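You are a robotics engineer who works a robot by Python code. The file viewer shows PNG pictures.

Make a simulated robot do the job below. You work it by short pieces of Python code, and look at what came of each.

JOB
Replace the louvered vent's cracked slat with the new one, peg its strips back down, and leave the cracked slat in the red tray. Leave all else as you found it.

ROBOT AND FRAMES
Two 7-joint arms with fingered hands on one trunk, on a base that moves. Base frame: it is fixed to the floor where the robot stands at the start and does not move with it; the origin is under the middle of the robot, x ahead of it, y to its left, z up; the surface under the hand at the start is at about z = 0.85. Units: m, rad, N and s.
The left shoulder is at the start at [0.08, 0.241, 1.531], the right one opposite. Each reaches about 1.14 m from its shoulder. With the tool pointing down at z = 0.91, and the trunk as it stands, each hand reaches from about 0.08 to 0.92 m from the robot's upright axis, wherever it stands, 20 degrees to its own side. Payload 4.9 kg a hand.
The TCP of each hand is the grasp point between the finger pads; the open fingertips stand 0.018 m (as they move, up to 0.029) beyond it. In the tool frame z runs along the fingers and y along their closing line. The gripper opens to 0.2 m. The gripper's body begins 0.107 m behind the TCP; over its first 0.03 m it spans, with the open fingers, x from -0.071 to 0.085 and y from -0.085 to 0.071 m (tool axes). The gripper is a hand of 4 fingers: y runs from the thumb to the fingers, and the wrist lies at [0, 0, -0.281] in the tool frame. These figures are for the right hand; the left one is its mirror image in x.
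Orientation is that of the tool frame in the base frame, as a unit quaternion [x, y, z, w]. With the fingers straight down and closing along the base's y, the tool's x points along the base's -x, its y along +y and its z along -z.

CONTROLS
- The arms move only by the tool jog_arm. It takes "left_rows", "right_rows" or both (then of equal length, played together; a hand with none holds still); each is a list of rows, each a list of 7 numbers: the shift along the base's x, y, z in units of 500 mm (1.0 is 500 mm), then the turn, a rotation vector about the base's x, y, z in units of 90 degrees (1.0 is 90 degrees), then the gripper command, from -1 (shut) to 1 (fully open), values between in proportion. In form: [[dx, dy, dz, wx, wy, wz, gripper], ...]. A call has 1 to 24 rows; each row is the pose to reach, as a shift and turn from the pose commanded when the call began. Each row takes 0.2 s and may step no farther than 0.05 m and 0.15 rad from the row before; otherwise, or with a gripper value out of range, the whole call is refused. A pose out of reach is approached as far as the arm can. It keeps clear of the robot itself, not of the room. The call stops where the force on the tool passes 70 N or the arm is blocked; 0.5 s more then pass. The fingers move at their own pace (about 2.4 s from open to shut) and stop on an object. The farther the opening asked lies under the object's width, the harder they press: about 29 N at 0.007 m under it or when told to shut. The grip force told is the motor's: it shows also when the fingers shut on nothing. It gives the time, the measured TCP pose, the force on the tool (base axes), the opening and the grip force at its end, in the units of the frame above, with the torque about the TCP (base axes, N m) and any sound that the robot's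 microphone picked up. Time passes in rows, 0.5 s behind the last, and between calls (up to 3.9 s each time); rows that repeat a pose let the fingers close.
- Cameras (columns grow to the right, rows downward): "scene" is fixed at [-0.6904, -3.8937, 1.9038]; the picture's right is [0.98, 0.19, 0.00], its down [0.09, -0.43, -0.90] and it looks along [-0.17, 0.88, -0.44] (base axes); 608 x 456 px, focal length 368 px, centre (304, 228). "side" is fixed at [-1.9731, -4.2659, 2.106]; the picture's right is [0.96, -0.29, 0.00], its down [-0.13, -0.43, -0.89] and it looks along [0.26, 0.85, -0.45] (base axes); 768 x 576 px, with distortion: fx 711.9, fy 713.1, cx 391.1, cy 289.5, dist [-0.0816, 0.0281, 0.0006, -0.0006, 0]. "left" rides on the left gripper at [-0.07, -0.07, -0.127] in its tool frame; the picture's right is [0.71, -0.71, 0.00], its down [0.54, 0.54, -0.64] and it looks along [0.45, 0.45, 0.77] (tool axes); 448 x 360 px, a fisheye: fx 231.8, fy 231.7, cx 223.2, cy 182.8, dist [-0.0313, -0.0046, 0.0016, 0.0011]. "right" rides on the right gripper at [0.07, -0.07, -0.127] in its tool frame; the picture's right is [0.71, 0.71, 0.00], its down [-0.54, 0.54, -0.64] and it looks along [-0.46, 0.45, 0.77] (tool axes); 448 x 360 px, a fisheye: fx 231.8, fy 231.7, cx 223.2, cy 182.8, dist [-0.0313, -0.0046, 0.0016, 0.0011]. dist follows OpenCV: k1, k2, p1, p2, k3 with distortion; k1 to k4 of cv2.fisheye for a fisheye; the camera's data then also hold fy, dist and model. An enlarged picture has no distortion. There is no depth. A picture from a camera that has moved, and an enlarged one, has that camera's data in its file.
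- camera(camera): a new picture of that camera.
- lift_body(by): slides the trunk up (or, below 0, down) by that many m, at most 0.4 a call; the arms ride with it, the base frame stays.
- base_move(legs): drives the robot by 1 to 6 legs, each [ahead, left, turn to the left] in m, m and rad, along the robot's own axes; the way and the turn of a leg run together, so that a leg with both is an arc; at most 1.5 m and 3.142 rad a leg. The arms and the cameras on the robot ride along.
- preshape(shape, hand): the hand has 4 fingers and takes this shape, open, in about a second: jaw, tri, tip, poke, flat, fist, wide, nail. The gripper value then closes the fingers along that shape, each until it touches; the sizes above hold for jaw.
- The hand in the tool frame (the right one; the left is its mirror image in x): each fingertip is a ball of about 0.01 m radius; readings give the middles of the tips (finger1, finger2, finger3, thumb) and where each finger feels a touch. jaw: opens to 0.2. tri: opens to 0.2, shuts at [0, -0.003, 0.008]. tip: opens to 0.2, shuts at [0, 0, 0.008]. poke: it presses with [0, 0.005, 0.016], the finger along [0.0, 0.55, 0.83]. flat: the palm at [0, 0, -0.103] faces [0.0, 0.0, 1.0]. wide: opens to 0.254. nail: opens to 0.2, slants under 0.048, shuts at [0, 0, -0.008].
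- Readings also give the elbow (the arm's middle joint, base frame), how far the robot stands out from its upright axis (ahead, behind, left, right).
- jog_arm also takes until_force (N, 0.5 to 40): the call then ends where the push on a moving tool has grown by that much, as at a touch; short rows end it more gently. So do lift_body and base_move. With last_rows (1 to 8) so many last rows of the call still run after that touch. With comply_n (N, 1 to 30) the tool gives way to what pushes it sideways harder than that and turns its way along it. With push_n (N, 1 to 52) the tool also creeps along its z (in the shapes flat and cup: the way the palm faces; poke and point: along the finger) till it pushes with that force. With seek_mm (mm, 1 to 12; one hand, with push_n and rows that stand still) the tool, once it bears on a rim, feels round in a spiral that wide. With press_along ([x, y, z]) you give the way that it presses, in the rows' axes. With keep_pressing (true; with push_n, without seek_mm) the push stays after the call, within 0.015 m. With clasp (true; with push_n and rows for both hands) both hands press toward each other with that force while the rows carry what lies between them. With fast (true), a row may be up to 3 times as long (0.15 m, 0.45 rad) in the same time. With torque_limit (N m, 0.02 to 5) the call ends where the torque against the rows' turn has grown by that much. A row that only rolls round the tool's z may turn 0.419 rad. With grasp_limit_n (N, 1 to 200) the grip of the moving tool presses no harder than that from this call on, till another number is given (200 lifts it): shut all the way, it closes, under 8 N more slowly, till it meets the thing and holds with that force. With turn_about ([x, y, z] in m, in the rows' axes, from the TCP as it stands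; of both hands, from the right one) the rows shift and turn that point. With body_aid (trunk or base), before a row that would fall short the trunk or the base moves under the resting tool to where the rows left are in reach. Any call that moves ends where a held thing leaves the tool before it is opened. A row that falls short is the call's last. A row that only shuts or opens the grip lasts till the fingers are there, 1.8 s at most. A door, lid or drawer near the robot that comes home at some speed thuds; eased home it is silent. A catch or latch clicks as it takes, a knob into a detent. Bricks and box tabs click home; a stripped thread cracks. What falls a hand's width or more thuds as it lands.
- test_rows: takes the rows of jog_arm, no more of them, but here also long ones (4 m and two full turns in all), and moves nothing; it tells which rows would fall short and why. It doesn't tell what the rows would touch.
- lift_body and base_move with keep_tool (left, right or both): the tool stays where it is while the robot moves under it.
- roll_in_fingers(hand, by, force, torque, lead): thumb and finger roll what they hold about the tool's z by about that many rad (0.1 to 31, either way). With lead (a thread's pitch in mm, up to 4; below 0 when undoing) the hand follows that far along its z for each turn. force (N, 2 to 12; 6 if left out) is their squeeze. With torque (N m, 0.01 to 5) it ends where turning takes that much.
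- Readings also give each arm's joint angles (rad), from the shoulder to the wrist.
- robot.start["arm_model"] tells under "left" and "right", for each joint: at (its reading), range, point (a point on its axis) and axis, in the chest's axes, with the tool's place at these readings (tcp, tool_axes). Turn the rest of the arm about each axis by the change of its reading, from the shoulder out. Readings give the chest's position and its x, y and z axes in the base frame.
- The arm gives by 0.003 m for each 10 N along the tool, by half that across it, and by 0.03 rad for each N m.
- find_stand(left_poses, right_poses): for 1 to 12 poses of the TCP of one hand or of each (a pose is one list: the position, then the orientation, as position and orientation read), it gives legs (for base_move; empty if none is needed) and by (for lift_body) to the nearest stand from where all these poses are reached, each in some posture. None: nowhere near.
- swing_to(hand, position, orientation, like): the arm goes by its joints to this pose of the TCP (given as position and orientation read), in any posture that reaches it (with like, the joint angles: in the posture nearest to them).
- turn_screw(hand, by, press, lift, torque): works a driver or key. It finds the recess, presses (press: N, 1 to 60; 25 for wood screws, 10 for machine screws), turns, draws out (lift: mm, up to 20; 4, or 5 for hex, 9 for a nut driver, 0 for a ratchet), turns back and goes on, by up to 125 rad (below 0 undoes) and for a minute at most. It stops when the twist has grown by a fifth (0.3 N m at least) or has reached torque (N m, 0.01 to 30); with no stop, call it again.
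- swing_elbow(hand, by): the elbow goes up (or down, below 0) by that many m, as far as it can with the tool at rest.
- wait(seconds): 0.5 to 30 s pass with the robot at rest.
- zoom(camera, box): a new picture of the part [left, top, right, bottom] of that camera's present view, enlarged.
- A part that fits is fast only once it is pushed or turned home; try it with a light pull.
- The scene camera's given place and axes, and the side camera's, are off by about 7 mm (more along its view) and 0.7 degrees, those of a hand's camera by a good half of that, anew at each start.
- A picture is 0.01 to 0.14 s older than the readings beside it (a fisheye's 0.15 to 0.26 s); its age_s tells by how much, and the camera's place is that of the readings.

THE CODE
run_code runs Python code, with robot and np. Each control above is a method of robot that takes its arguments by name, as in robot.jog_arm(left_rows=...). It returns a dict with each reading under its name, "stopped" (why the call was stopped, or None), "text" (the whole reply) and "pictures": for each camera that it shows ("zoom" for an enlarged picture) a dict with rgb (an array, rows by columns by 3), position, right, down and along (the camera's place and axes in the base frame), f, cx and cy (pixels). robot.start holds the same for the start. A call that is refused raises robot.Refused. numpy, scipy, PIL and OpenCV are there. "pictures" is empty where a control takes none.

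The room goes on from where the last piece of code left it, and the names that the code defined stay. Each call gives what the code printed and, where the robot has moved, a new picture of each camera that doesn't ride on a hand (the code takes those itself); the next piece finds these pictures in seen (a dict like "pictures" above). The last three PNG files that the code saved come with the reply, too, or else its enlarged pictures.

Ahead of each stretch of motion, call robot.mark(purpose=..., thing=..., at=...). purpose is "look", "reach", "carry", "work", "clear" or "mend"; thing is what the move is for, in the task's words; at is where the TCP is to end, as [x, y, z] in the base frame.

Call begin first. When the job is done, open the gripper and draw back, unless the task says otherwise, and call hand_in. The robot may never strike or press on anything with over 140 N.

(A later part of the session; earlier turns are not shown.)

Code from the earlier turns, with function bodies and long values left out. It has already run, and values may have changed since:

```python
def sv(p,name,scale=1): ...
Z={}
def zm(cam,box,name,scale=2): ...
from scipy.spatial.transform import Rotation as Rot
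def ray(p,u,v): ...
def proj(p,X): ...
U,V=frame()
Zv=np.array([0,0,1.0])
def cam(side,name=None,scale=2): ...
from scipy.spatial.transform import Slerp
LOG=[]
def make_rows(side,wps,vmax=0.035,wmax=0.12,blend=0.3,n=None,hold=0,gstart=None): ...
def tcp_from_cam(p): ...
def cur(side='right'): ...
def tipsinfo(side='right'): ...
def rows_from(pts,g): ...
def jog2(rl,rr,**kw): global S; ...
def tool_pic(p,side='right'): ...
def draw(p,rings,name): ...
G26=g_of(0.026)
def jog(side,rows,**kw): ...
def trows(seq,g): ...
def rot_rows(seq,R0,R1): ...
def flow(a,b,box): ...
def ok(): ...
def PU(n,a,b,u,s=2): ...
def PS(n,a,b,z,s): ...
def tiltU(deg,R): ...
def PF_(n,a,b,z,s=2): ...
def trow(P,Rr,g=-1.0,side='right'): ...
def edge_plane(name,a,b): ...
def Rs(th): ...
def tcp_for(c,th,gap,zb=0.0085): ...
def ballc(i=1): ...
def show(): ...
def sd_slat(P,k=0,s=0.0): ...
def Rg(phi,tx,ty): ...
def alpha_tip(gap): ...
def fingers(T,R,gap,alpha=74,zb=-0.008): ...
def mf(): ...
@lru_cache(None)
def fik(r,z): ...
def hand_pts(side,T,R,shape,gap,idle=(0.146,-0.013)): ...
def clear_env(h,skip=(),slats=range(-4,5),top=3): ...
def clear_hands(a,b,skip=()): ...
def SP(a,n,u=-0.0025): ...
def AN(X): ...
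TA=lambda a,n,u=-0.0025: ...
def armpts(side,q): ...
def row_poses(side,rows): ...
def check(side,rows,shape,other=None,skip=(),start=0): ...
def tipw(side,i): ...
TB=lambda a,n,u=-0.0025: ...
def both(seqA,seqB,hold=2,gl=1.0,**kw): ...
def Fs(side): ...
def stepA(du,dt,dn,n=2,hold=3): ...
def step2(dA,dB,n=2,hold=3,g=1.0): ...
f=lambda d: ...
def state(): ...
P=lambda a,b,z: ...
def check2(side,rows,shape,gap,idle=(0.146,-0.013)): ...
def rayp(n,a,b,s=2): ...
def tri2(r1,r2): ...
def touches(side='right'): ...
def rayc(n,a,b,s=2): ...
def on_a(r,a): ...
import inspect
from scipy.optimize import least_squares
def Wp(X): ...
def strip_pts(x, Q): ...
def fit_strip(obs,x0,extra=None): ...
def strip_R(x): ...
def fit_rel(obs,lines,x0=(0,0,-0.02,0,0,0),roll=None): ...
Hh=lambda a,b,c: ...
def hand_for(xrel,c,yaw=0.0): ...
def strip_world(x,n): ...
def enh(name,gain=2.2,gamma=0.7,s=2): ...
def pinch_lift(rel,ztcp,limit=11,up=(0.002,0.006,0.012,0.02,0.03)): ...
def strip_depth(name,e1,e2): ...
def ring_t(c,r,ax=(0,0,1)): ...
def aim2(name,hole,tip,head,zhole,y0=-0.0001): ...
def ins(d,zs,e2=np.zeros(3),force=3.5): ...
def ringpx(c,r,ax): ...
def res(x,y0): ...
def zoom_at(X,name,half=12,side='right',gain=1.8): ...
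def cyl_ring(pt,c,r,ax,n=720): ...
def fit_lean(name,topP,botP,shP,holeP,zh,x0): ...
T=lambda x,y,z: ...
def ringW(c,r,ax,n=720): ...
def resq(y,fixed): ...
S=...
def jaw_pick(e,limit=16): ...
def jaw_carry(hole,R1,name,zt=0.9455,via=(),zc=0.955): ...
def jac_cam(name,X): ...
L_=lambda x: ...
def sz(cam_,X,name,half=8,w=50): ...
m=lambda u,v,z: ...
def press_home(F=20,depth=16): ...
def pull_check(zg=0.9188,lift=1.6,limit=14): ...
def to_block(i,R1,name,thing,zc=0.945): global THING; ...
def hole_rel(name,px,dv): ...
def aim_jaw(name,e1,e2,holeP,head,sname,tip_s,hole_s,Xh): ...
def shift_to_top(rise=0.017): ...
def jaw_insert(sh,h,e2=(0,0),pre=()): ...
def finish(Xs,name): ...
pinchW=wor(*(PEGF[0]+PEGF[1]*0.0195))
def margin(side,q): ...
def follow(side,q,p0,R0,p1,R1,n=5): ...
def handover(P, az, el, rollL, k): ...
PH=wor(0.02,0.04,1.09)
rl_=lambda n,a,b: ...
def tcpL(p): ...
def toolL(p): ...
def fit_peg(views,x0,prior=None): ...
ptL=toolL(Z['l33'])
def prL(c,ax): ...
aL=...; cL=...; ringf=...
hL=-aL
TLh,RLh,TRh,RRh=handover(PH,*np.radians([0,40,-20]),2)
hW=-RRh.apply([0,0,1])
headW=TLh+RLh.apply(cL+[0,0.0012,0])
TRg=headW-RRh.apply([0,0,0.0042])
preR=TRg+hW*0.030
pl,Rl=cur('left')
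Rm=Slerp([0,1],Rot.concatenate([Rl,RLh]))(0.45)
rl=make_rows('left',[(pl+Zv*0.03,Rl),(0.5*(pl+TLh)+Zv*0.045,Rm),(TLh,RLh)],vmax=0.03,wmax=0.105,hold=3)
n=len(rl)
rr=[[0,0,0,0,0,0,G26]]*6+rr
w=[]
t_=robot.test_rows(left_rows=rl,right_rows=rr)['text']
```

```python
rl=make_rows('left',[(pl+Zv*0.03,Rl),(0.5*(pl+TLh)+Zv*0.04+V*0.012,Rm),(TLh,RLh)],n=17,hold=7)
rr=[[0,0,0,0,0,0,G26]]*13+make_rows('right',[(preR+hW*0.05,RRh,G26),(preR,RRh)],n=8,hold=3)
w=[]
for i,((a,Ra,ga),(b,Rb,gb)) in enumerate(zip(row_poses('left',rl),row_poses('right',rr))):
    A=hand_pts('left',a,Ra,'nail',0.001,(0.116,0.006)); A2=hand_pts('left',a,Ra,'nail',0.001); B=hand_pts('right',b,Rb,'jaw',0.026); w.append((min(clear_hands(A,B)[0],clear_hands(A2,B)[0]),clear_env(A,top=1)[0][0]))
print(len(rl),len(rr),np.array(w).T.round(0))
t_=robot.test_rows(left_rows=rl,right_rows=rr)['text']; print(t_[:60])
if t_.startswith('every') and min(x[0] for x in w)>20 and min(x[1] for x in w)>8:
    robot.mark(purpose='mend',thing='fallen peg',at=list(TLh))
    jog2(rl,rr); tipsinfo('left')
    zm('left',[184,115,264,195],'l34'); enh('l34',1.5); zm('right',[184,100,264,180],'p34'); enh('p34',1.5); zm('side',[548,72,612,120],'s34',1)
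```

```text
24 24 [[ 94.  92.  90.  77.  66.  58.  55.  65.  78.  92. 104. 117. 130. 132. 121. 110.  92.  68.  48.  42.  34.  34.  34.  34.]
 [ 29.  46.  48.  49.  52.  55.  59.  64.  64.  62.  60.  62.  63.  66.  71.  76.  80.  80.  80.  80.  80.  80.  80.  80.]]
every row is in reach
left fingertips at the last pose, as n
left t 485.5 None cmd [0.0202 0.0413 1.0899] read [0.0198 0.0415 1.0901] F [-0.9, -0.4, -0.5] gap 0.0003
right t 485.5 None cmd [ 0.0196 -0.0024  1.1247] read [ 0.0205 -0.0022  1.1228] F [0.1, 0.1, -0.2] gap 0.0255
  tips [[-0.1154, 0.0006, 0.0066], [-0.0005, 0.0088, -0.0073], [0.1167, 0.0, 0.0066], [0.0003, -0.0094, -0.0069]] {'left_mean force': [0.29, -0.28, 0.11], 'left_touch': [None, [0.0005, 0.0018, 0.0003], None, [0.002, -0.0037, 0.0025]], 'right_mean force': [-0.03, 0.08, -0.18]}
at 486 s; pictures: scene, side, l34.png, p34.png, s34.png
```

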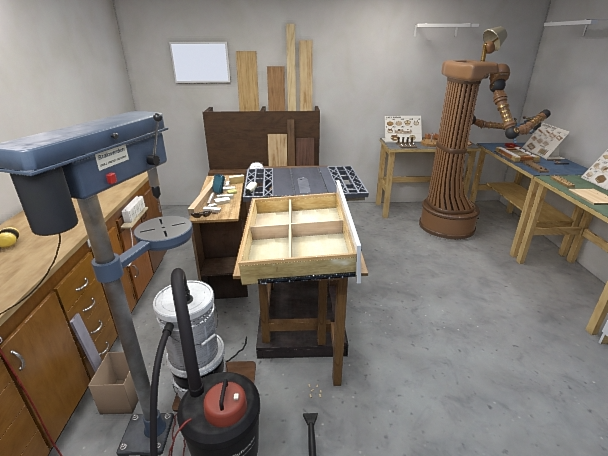

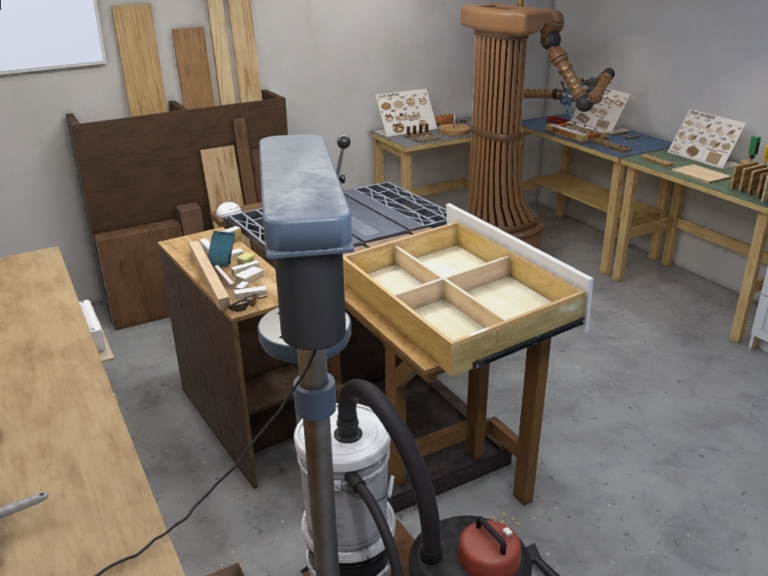

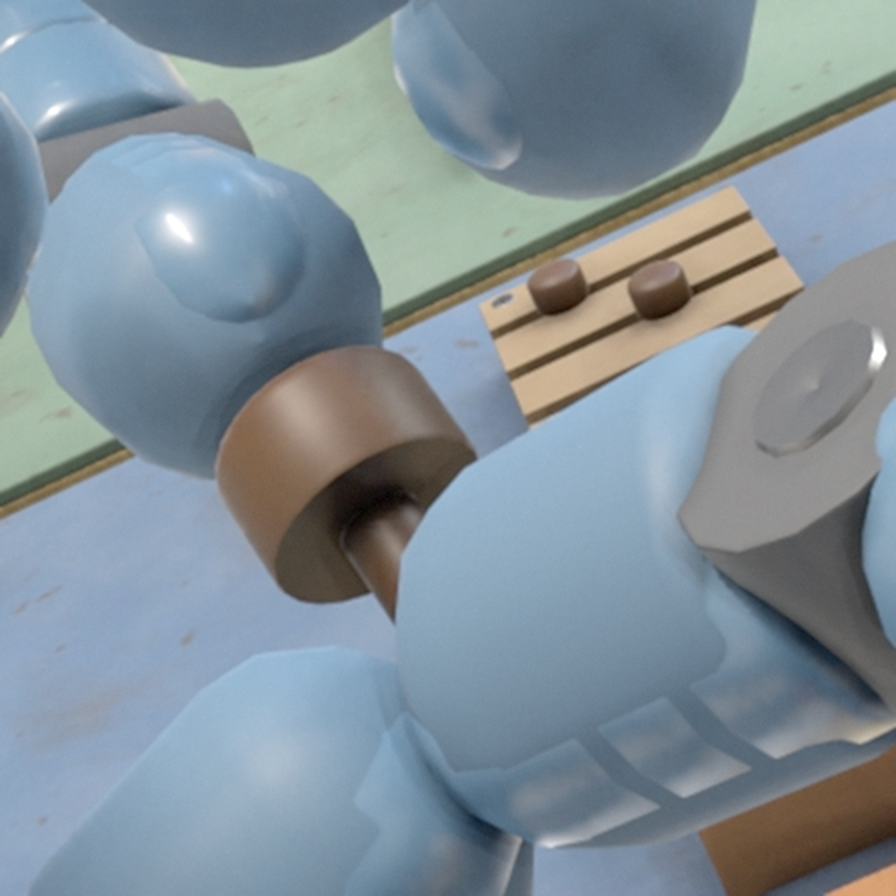

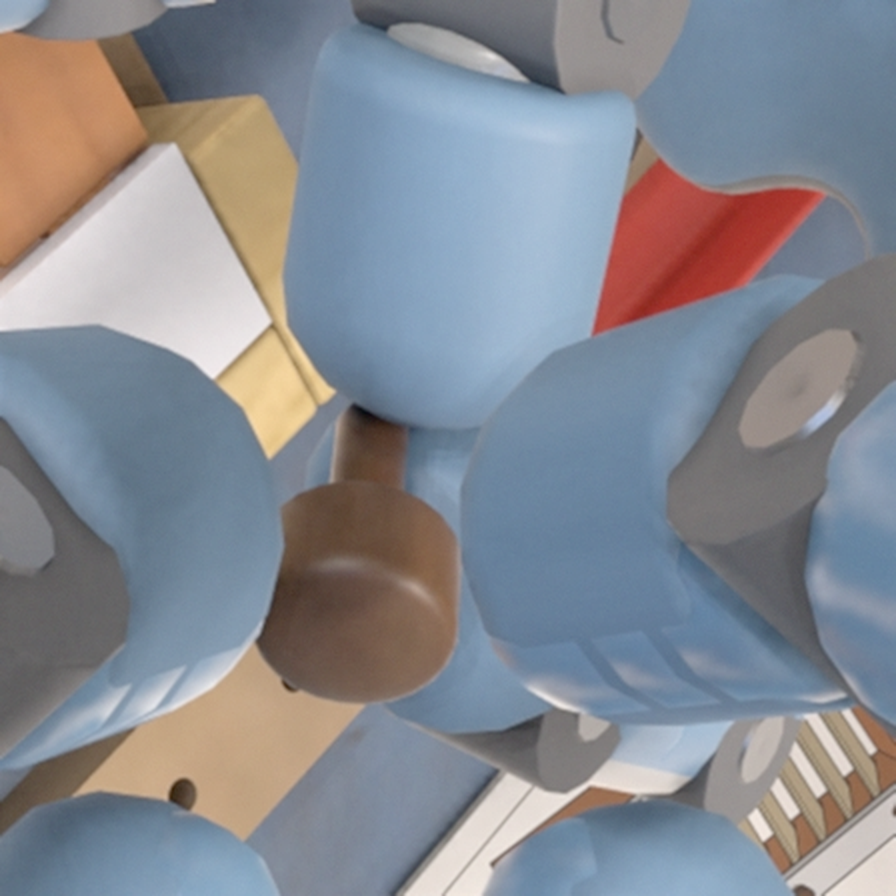

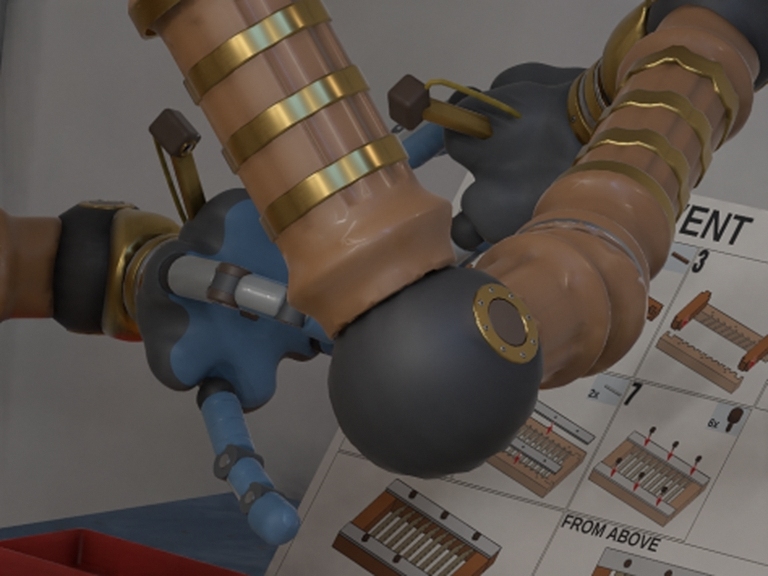

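```python
src=inspect.getsource(fit_peg).replace('c+ax*0.001,0.0079','c+ax*0.0006,0.0079').replace('c+ax*0.009,0.0079','c+ax*0.0094,0.0079'); exec(src)
tR,RtR=tcp_from_cam(Z['p34'])
def in_frame(p,t_,R_,off=np.zeros(3)):
    q=dict(p); Ri=R_.inv(); q['position']=Ri.apply(np.array(p['position'])-t_)+off
    for k in ('right','down','along'): q[k]=Ri.apply(p[k])
    return q
ptR=tool_pic(Z['p34']); ptL=in_frame(Z['l34'],tR,RtR)
vR=(ptR,[(258,640),(275,675),(315,697),(360,703),(405,694),(440,668),(457,630)],[(283,507),(320,487),(365,481),(410,490),(445,517)],[(334,450),(332,478),(407,435),(404,480)])
vL=(ptL,[(217,465),(225,432),(255,393),(300,360),(345,347),(390,350)],[(276,570),(295,520),(340,475),(400,445),(440,437),(470,447),(310,602),(350,598)],[(343,543),(390,615),(418,505)])
x0=([0,0,0.034],[0,0,1])
c1,a1,ringf=fit_peg([vR],x0); c2,a2,_=fit_peg([vL],x0); c3,a3,_=fit_peg([vR,vL],x0)
tips=np.array(S['right_fingertips']); rings=[]
for c in tips:
    v_=c-ptL['position']; v_/=np.linalg.norm(v_); rings.append(ring_t(c,0.01,v_))
zm('left',[150,70,290,210],'l35'); draw(in_frame(Z['l35'],tR,RtR),rings+[ringf(c3+a3*0.0006,0.0079,a3)[::15],ringf(c3+a3*0.0094,0.0079,a3)[::15]],'l35.png')
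draw(ptR,[ringf(c3+a3*0.0006,0.0079,a3)[::15],ringf(c3+a3*0.0094,0.0079,a3)[::15],ringf(c3+a3*0.02,0.003,a3)[::15]],'p34.png'); print(ptL['position'])
```

```text
top [-6.2  3.1 34.6] axis [ 0.133 -0.086  0.987] res [ 0.9  3.5  1.5  0.5  1.5  2.7  1.3  0.3  1.7  1.   1.6  1.7  0.5 -0.3  0.4  0.4]
top [-4.3  1.7 33.2] axis [ 0.184 -0.146  0.972] res [ 2.8  1.1  2.5  3.5  0.1  1.3  0.2  0.9  0.8  2.   0.3  0.6  0.6  0.8 -2.4 -0.6 -3. ]
top [-5.5  2.  32.7] axis [ 0.213 -0.16   0.964] res [ 4.7  5.1  7.7  7.6  6.1  2.2  4.1  9.   8.3  5.4  1.9  0.9 -6.4 -6.9  4.9  4.8  9.6  4.4  2.   0.6  0.2  5.6  6.2  7.4  7.3  6.9  1.   7.1  2.2
  0.1 -8.1 -4.2  2.8]
[0.148  0.0409 0.1064]
at 486 s; pictures: l35.png, p34.png
```

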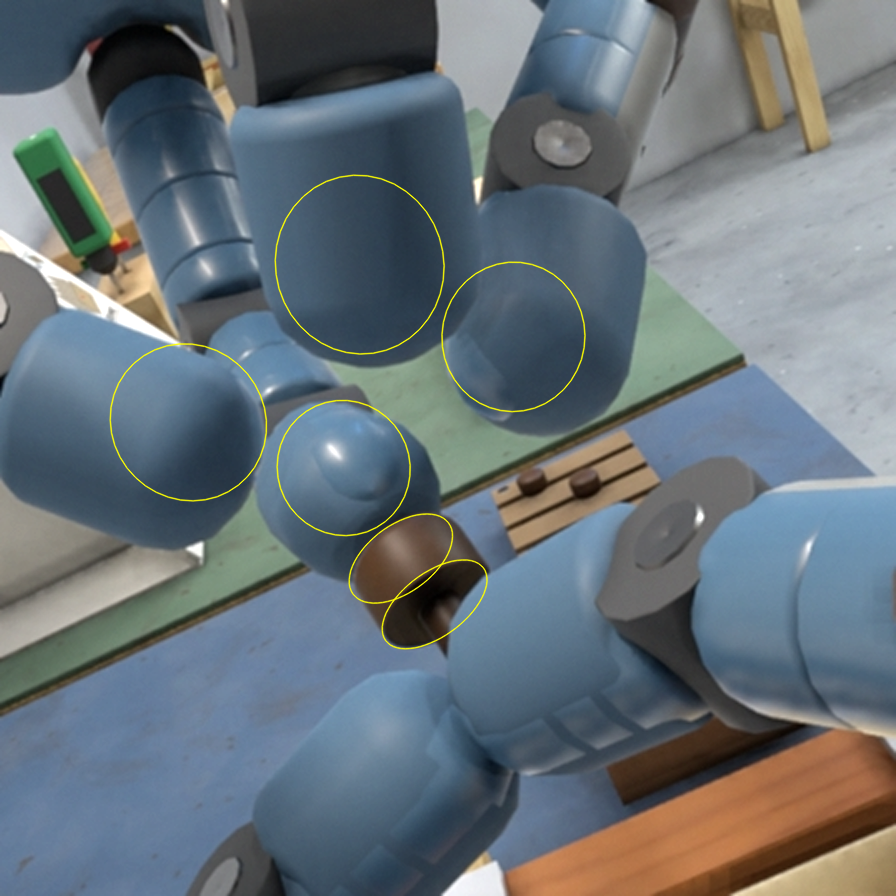

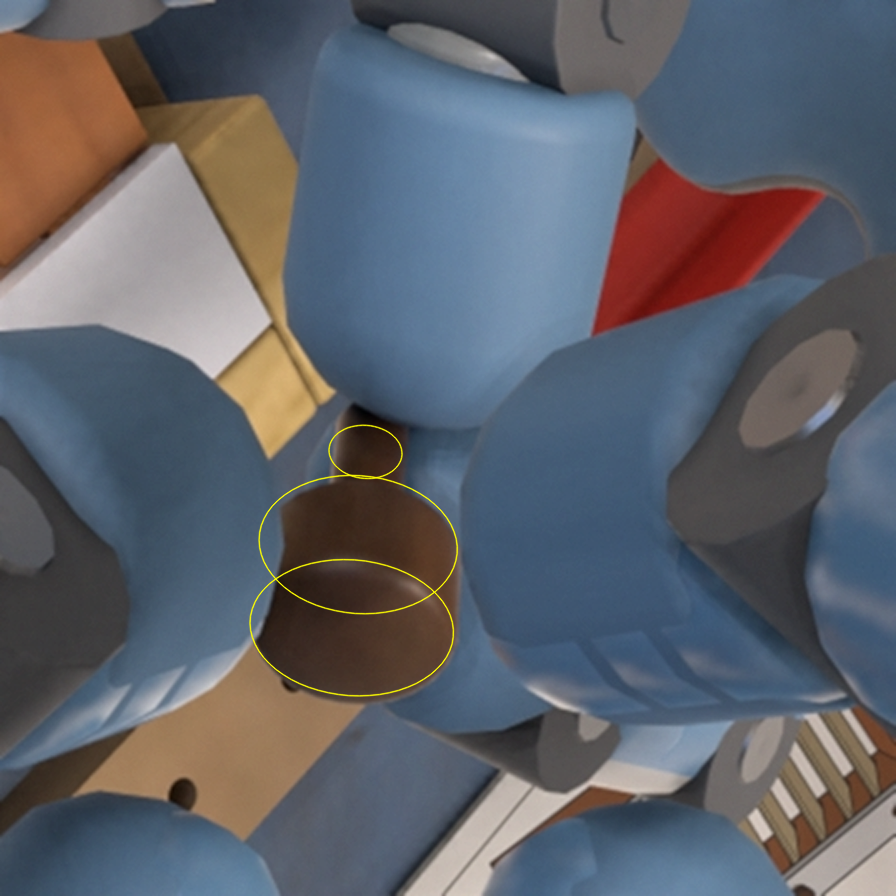

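```python
aT=np.array([0.18,-0.135,0.974]); aT/=np.linalg.norm(aT); cT=np.array([-0.0055,0.0026,0.0336])
p,R=cur(); dR,_=Rot.align_vectors([aT],[[0,0,1.]]); R1=R*dR
d=R.apply(cT-aT*0.0042); axw=R.apply(aT)
seq=[(d*0.12,0.35,G26),(d-axw*0.023,0.7,G26),(d-axw*0.016,1,G26),(d-axw*0.008,1,G26),(d-axw*0.002,1,G26),(d,1,G26),(d,1,G26),(d,1,G26)]
rows=rot_rows(seq,R,R1)
A=hand_pts('left',*cur('left'),'nail',0.001,(0.116,0.006))
print([clear_hands(A,hand_pts('right',b,Rb,'jaw',0.026)) for b,Rb,g in row_poses('right',rows)][-4:],clear_hands(A,hand_pts('right',p+d,R1,'jaw',0.01)))
t_=robot.test_rows(right_rows=rows)['text']; print(t_[:60])
if t_.startswith('every'):
    robot.mark(purpose='mend',thing='fallen peg',at=list(p+d))
    jog('right',rows,until_force=3); tipsinfo(); tipsinfo('left')
    zm('right',[184,120,264,200],'p35'); enh('p35',1.5); zm('left',[170,100,280,210],'l36'); enh('l36',1.5)
```

```text
[(np.float64(8.3), 'f22', 'f22'), (np.float64(6.5), 'f22', 'f22'), (np.float64(6.5), 'f22', 'f22'), (np.float64(6.5), 'f22', 'f22')] (np.float64(4.5), 'f22', 'f22')
every row is in reach
right fingertips at the last pose, as 
t 487.9 | stop None | cmd [0.0248 0.0171 1.1021] read [0.025  0.0166 1.0999] avg [0.0244 0.0166 1.1003] zax [-0.182  0.83 ] yaw -70.81 F [-0.2  0.3  0.6] gap 0.0255 gf 0.0
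  tips [[0.0224, 0.0002, 0.0083], [-0.0002, 0.0229, 0.0086], [-0.0224, 0.0006, 0.0081], [-0.0006, -0.0238, 0.0076]] {'left_mean force': [-0.3, 0.07, 0.07], 'left_touch': [None, [0.0009, 0.0021, 0.0006], None, [0.0004, -0.0027, 0.0018]], 'right_mean force': [-0.01, -0.04, -0.03]}
  tips [[-0.1154, 0.0006, 0.0066], [-0.0006, 0.0078, -0.0071], [0.1167, 0.0, 0.0066], [-0.0003, -0.0094, -0.0064]] {'left_mean force': [-0.3, 0.07, 0.07], 'left_touch': [None, [0.0009, 0.0021, 0.0006], None, [0.0004, -0.0027, 0.0018]], 'right_mean force': [-0.01, -0.04, -0.03]}
at 488 s; pictures: scene, side, p35.png, l36.png
```

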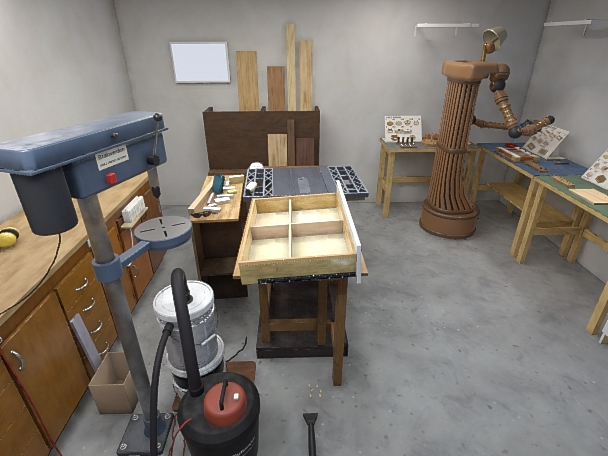

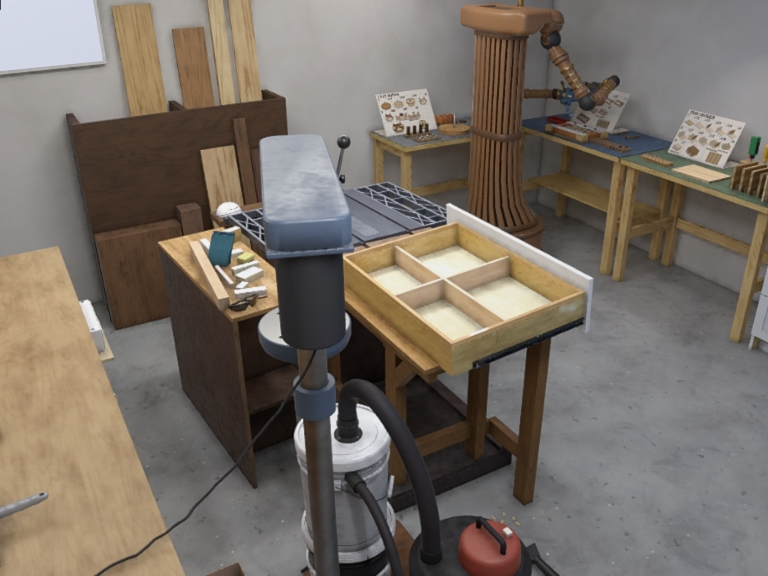

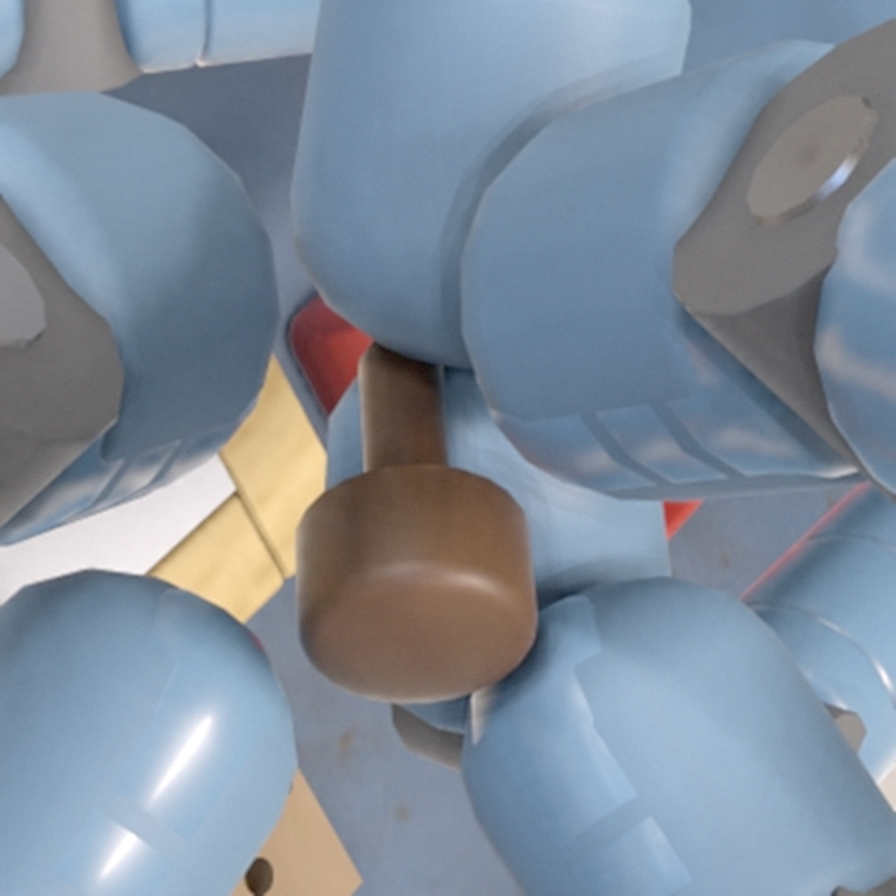

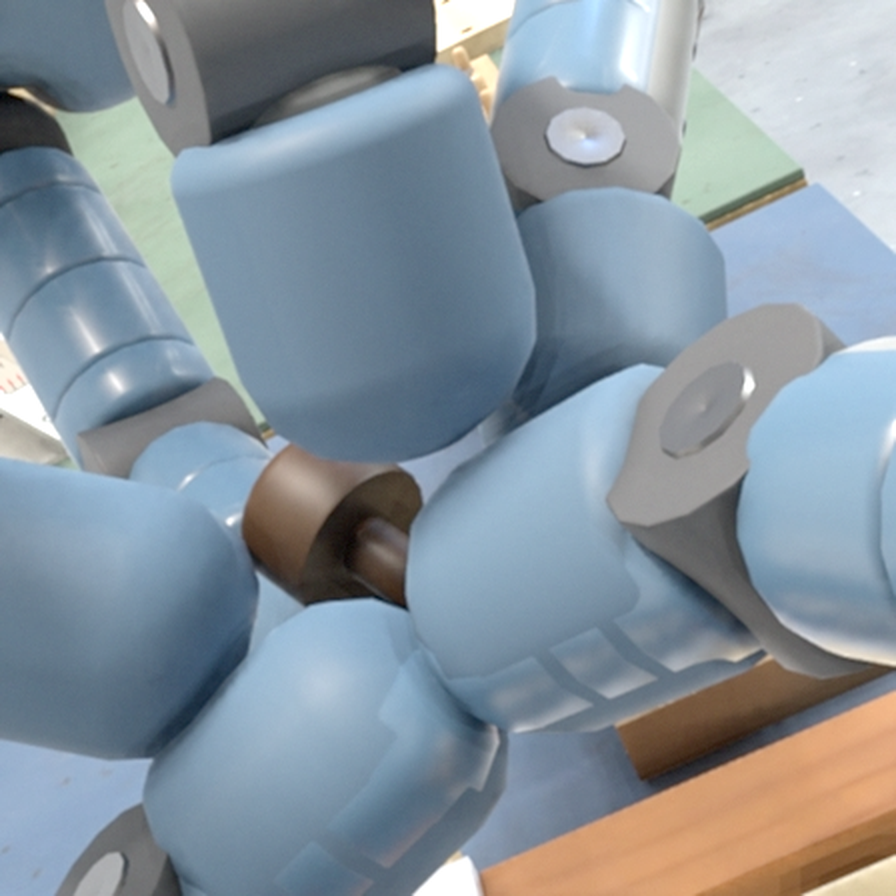

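```python
tR,RtR=tcp_from_cam(Z['p35']); ptR=tool_pic(Z['p35']); ptL=in_frame(Z['l36'],tR,RtR)
vR=(ptR,[(301,630),(320,670),(360,694),(415,702),(470,693),(515,668),(537,625)],[(299,530),(322,493),(365,472),(415,464),(470,473),(510,497),(528,530)],[(360,380),(364,468),(442,375),(447,462)])
vL=(ptL,[(243,520),(252,485),(275,455)],[(306,598),(312,545),(340,500),(385,468),(415,478),(421,500)],[(350,568),(403,605),(375,517),(408,536)])
x0=([-0.003,0.006,0.005],[0.1,-0.15,1])
c1,a1,ringf=fit_peg([vR],x0); c2,a2,_=fit_peg([vL],x0)
tl,Rtl=tcpL(Z['l36']); print('pinch in right frame',(RtR.inv().apply(tl+Rtl.apply([0.0007,-0.0003,0.0013])-tR)*1e3).round(1),'left axes',RtR.inv().apply(Rtl.as_matrix().T).round(2))
print('tips',((c1+a1*0.022)*1e3).round(1),((c2+a2*0.022)*1e3).round(1))
```

```text
top [-2.7  7.   6.1] axis [ 0.162 -0.248  0.955] res [ 3.   3.4  1.1  0.5  0.7  0.2  2.6  0.3  1.   0.4  0.5  1.8  1.8  3.6  0.1  1.1 -0.1 -2. ]
top [-3.   7.1  5.8] axis [ 0.184 -0.296  0.937] res [ 1.2  2.   0.6  1.2  0.6  1.   1.3  1.8  1.  -3.5 -1.6 -4.7 -2.3]
pinch in right frame [ 1.7  2.6 26.3] left axes [[-0.63 -0.52  0.57]
 [-0.69  0.71 -0.13]
 [-0.34 -0.48 -0.81]]
tips [ 0.8  1.6 27.1] [ 1.1  0.5 26.4]
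at 488 s; pictures: none, as the robot has not moved
```

```python
p,R=cur(); d=R.apply([-0.0005,0.0025,0.0012])
jog('right',rows_from([d,d],-1.0),grasp_limit_n=14); tipsinfo(); tipsinfo('left')
zm('right',[184,120,264,200],'p36'); enh('p36',1.5); zm('left',[170,100,280,210],'l37'); enh('l37',1.5)
```

```text
t 488.8 | stop None | cmd [0.0268 0.0184 1.1005] read [0.028  0.0193 1.1003] avg [0.0278 0.0189 1.1008] zax [-0.184  0.829] yaw -70.74 F [ 0.2  0.6 -0.4] gap 0.0152 gf 0.0
  tips [[0.0215, 0.0003, 0.0078], [-0.0005, 0.0128, 0.0094], [-0.0128, -0.0015, 0.0088], [-0.0004, -0.0201, 0.0073]] {}
  tips [[-0.1154, 0.0006, 0.0066], [-0.0002, 0.0076, -0.0062], [0.1167, 0.0, 0.0066], [0.0004, -0.0056, -0.0096]] {}
at 490 s; pictures: scene, side, p36.png, l37.png
```

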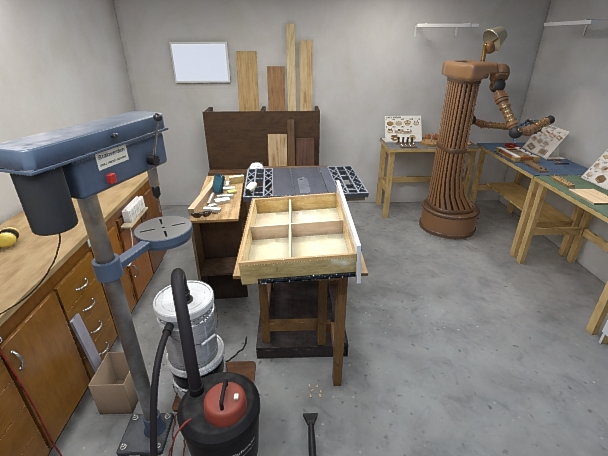

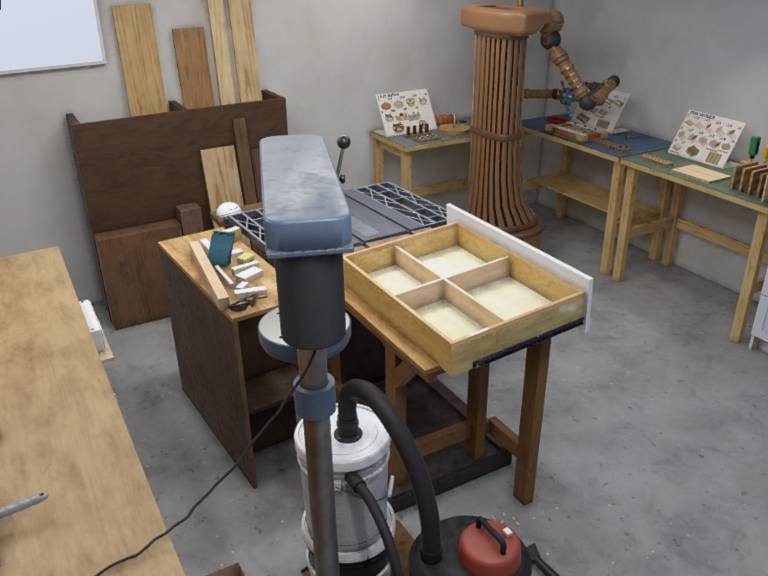

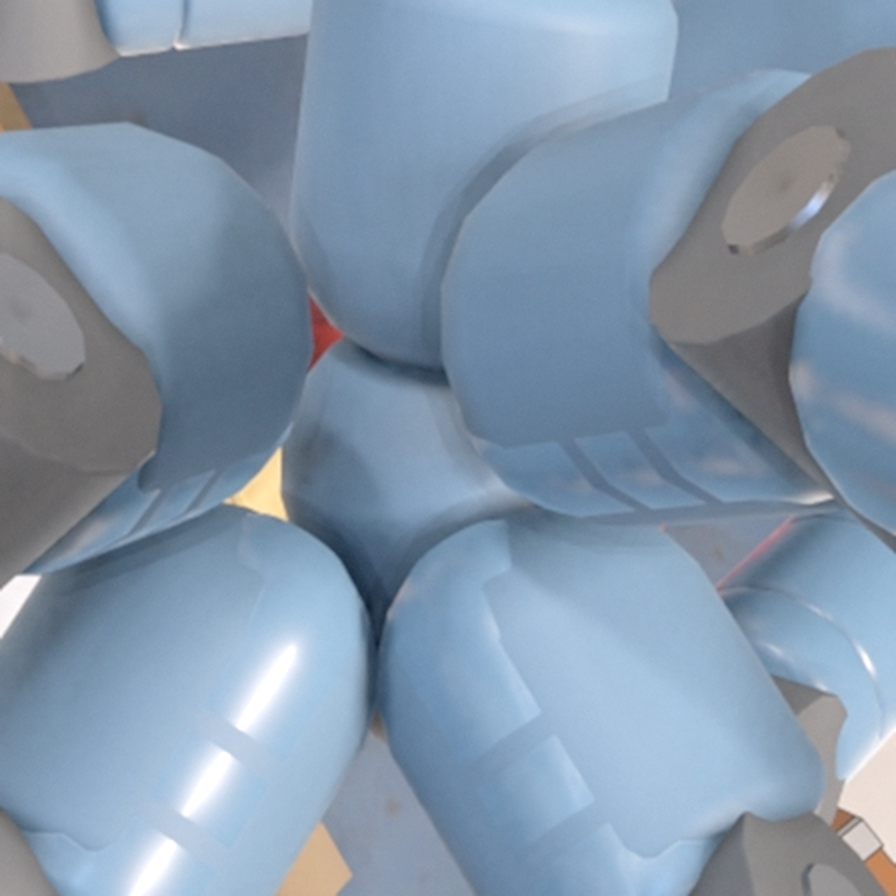

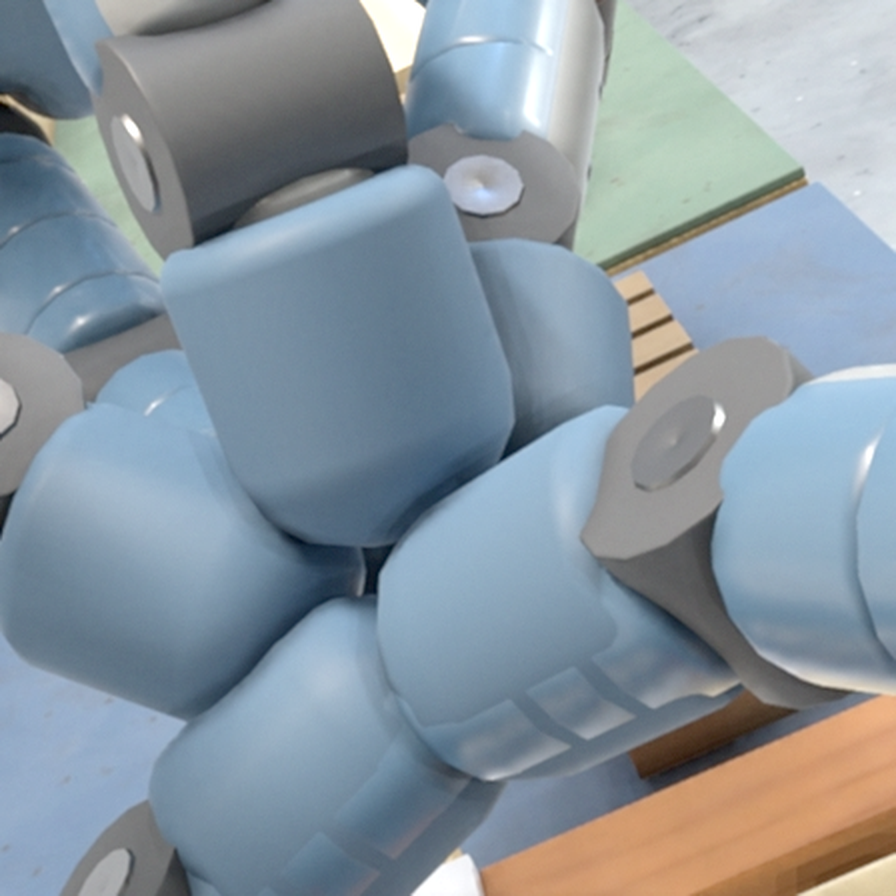

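```python
print(S['stopped'],[l for l in S['text'].splitlines() if 'ound' in l or 'hud' in l or 'left the' in l]); print(S['text'][-300:])
cam('right','R37'); cam('left','L37'); zm('side',[520,100,660,205],'s37',1.4)
```

```text
None []
turn about the tool's z of: [3.491, -2.967]
trunk travel left (down, up): [-0.55, 0.29]
robot x, y, heading: [0.1646, 0.0429, 0.275]
stands out: [0.644, 0.3, 0.44, 0.59]
chest position: [0.1734, 0.0404, 1.5318]
chest axes: [[0.9622, 0.2722, -0.0034], [-0.2722, 0.9622, 0.0009], [0.0035, 0.0001, 1.0]]
at 490 s; pictures: R37.png, L37.png, s37.png
```

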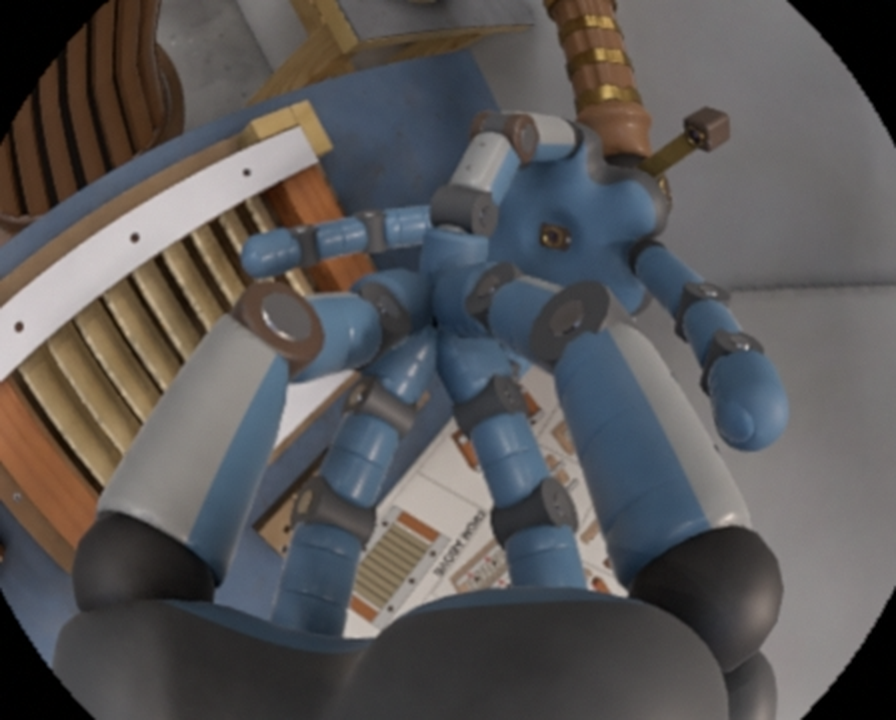

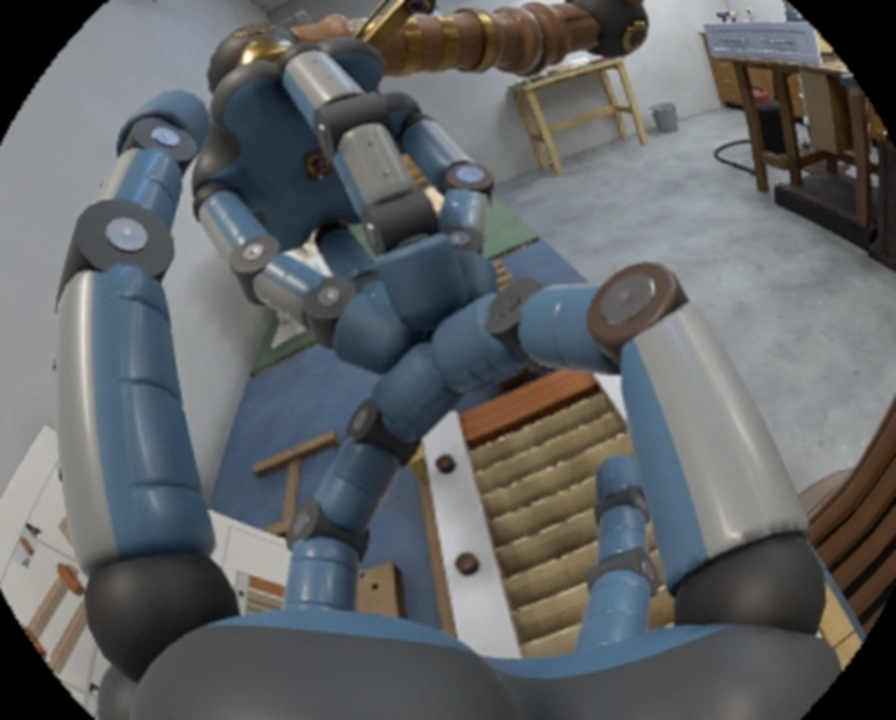

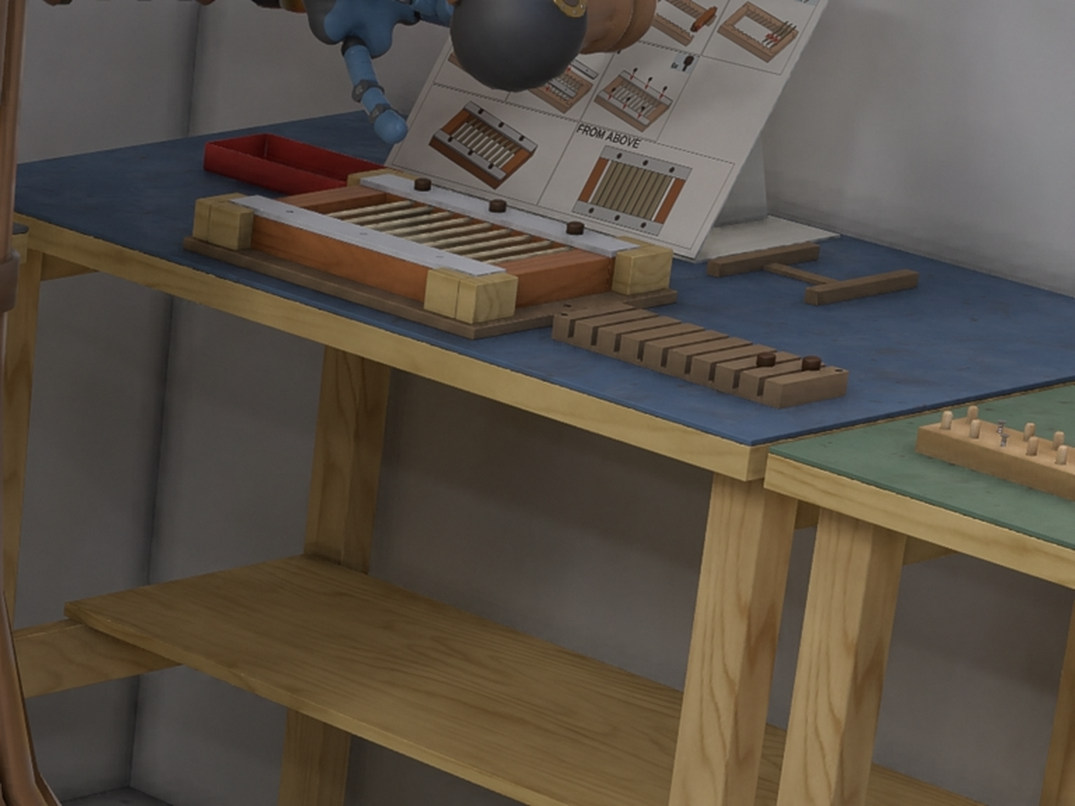

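```python
zm('right',[0,235,70,305],'R37a'); enh('R37a',1.8)
a=robot.zoom(camera='scene',box=[470,130,570,205])['pictures']['zoom']; Z['c37']=a; sv(a,'c37.png',1.7)
zm('side',[470,190,690,355],'s37f',1.4)
print([l for L in LOG[-3:] for l in L['text'].splitlines() if 'ound' in l])
```

```text
[]
at 490 s; pictures: R37a.png, c37.png, s37f.png
```

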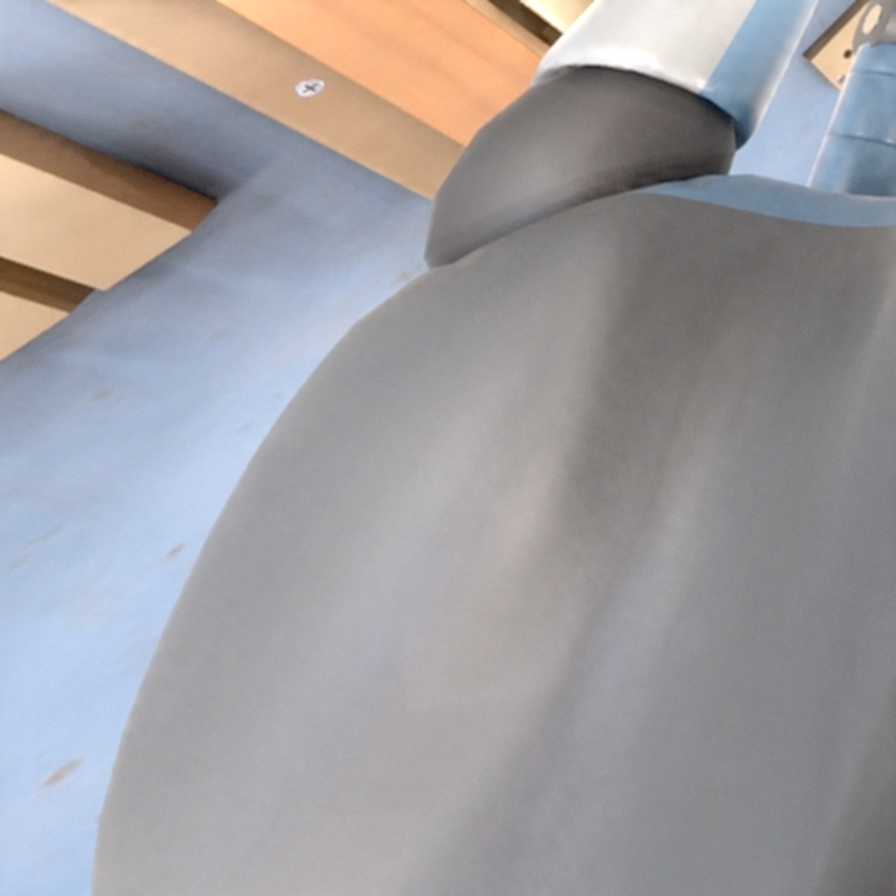

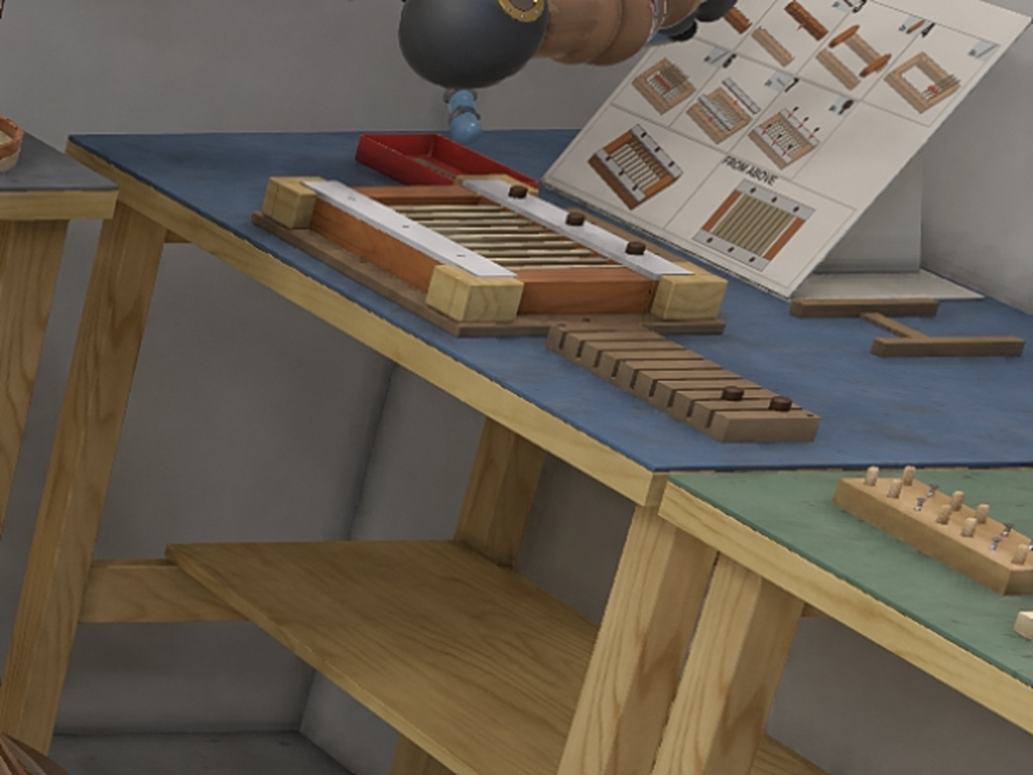

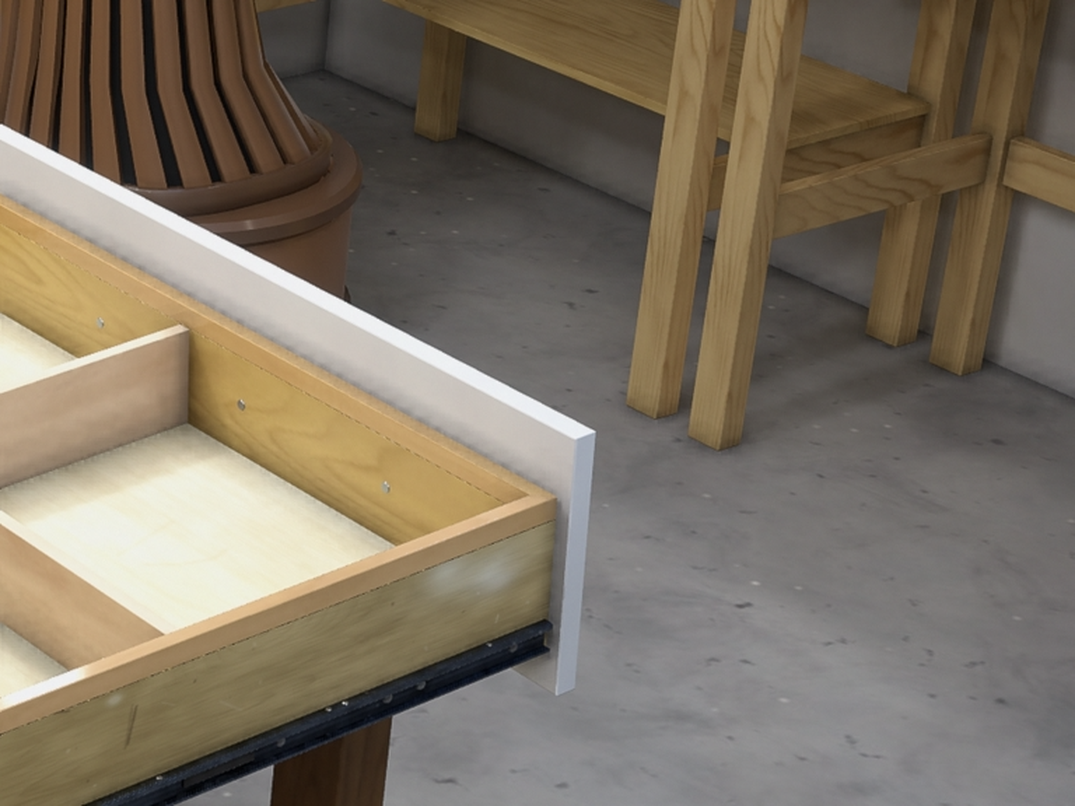

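```python
zm('left',[150,190,330,335],'L37a'); enh('L37a',1.5); zm('right',[110,150,300,320],'R37b'); enh('R37b',1.5)
a=robot.zoom(camera='scene',box=[490,105,560,157])['pictures']['zoom']; Z['c38']=a; sv(a,'c38.png',1.7)
```

```text
at 490 s; pictures: L37a.png, R37b.png, c38.png
```

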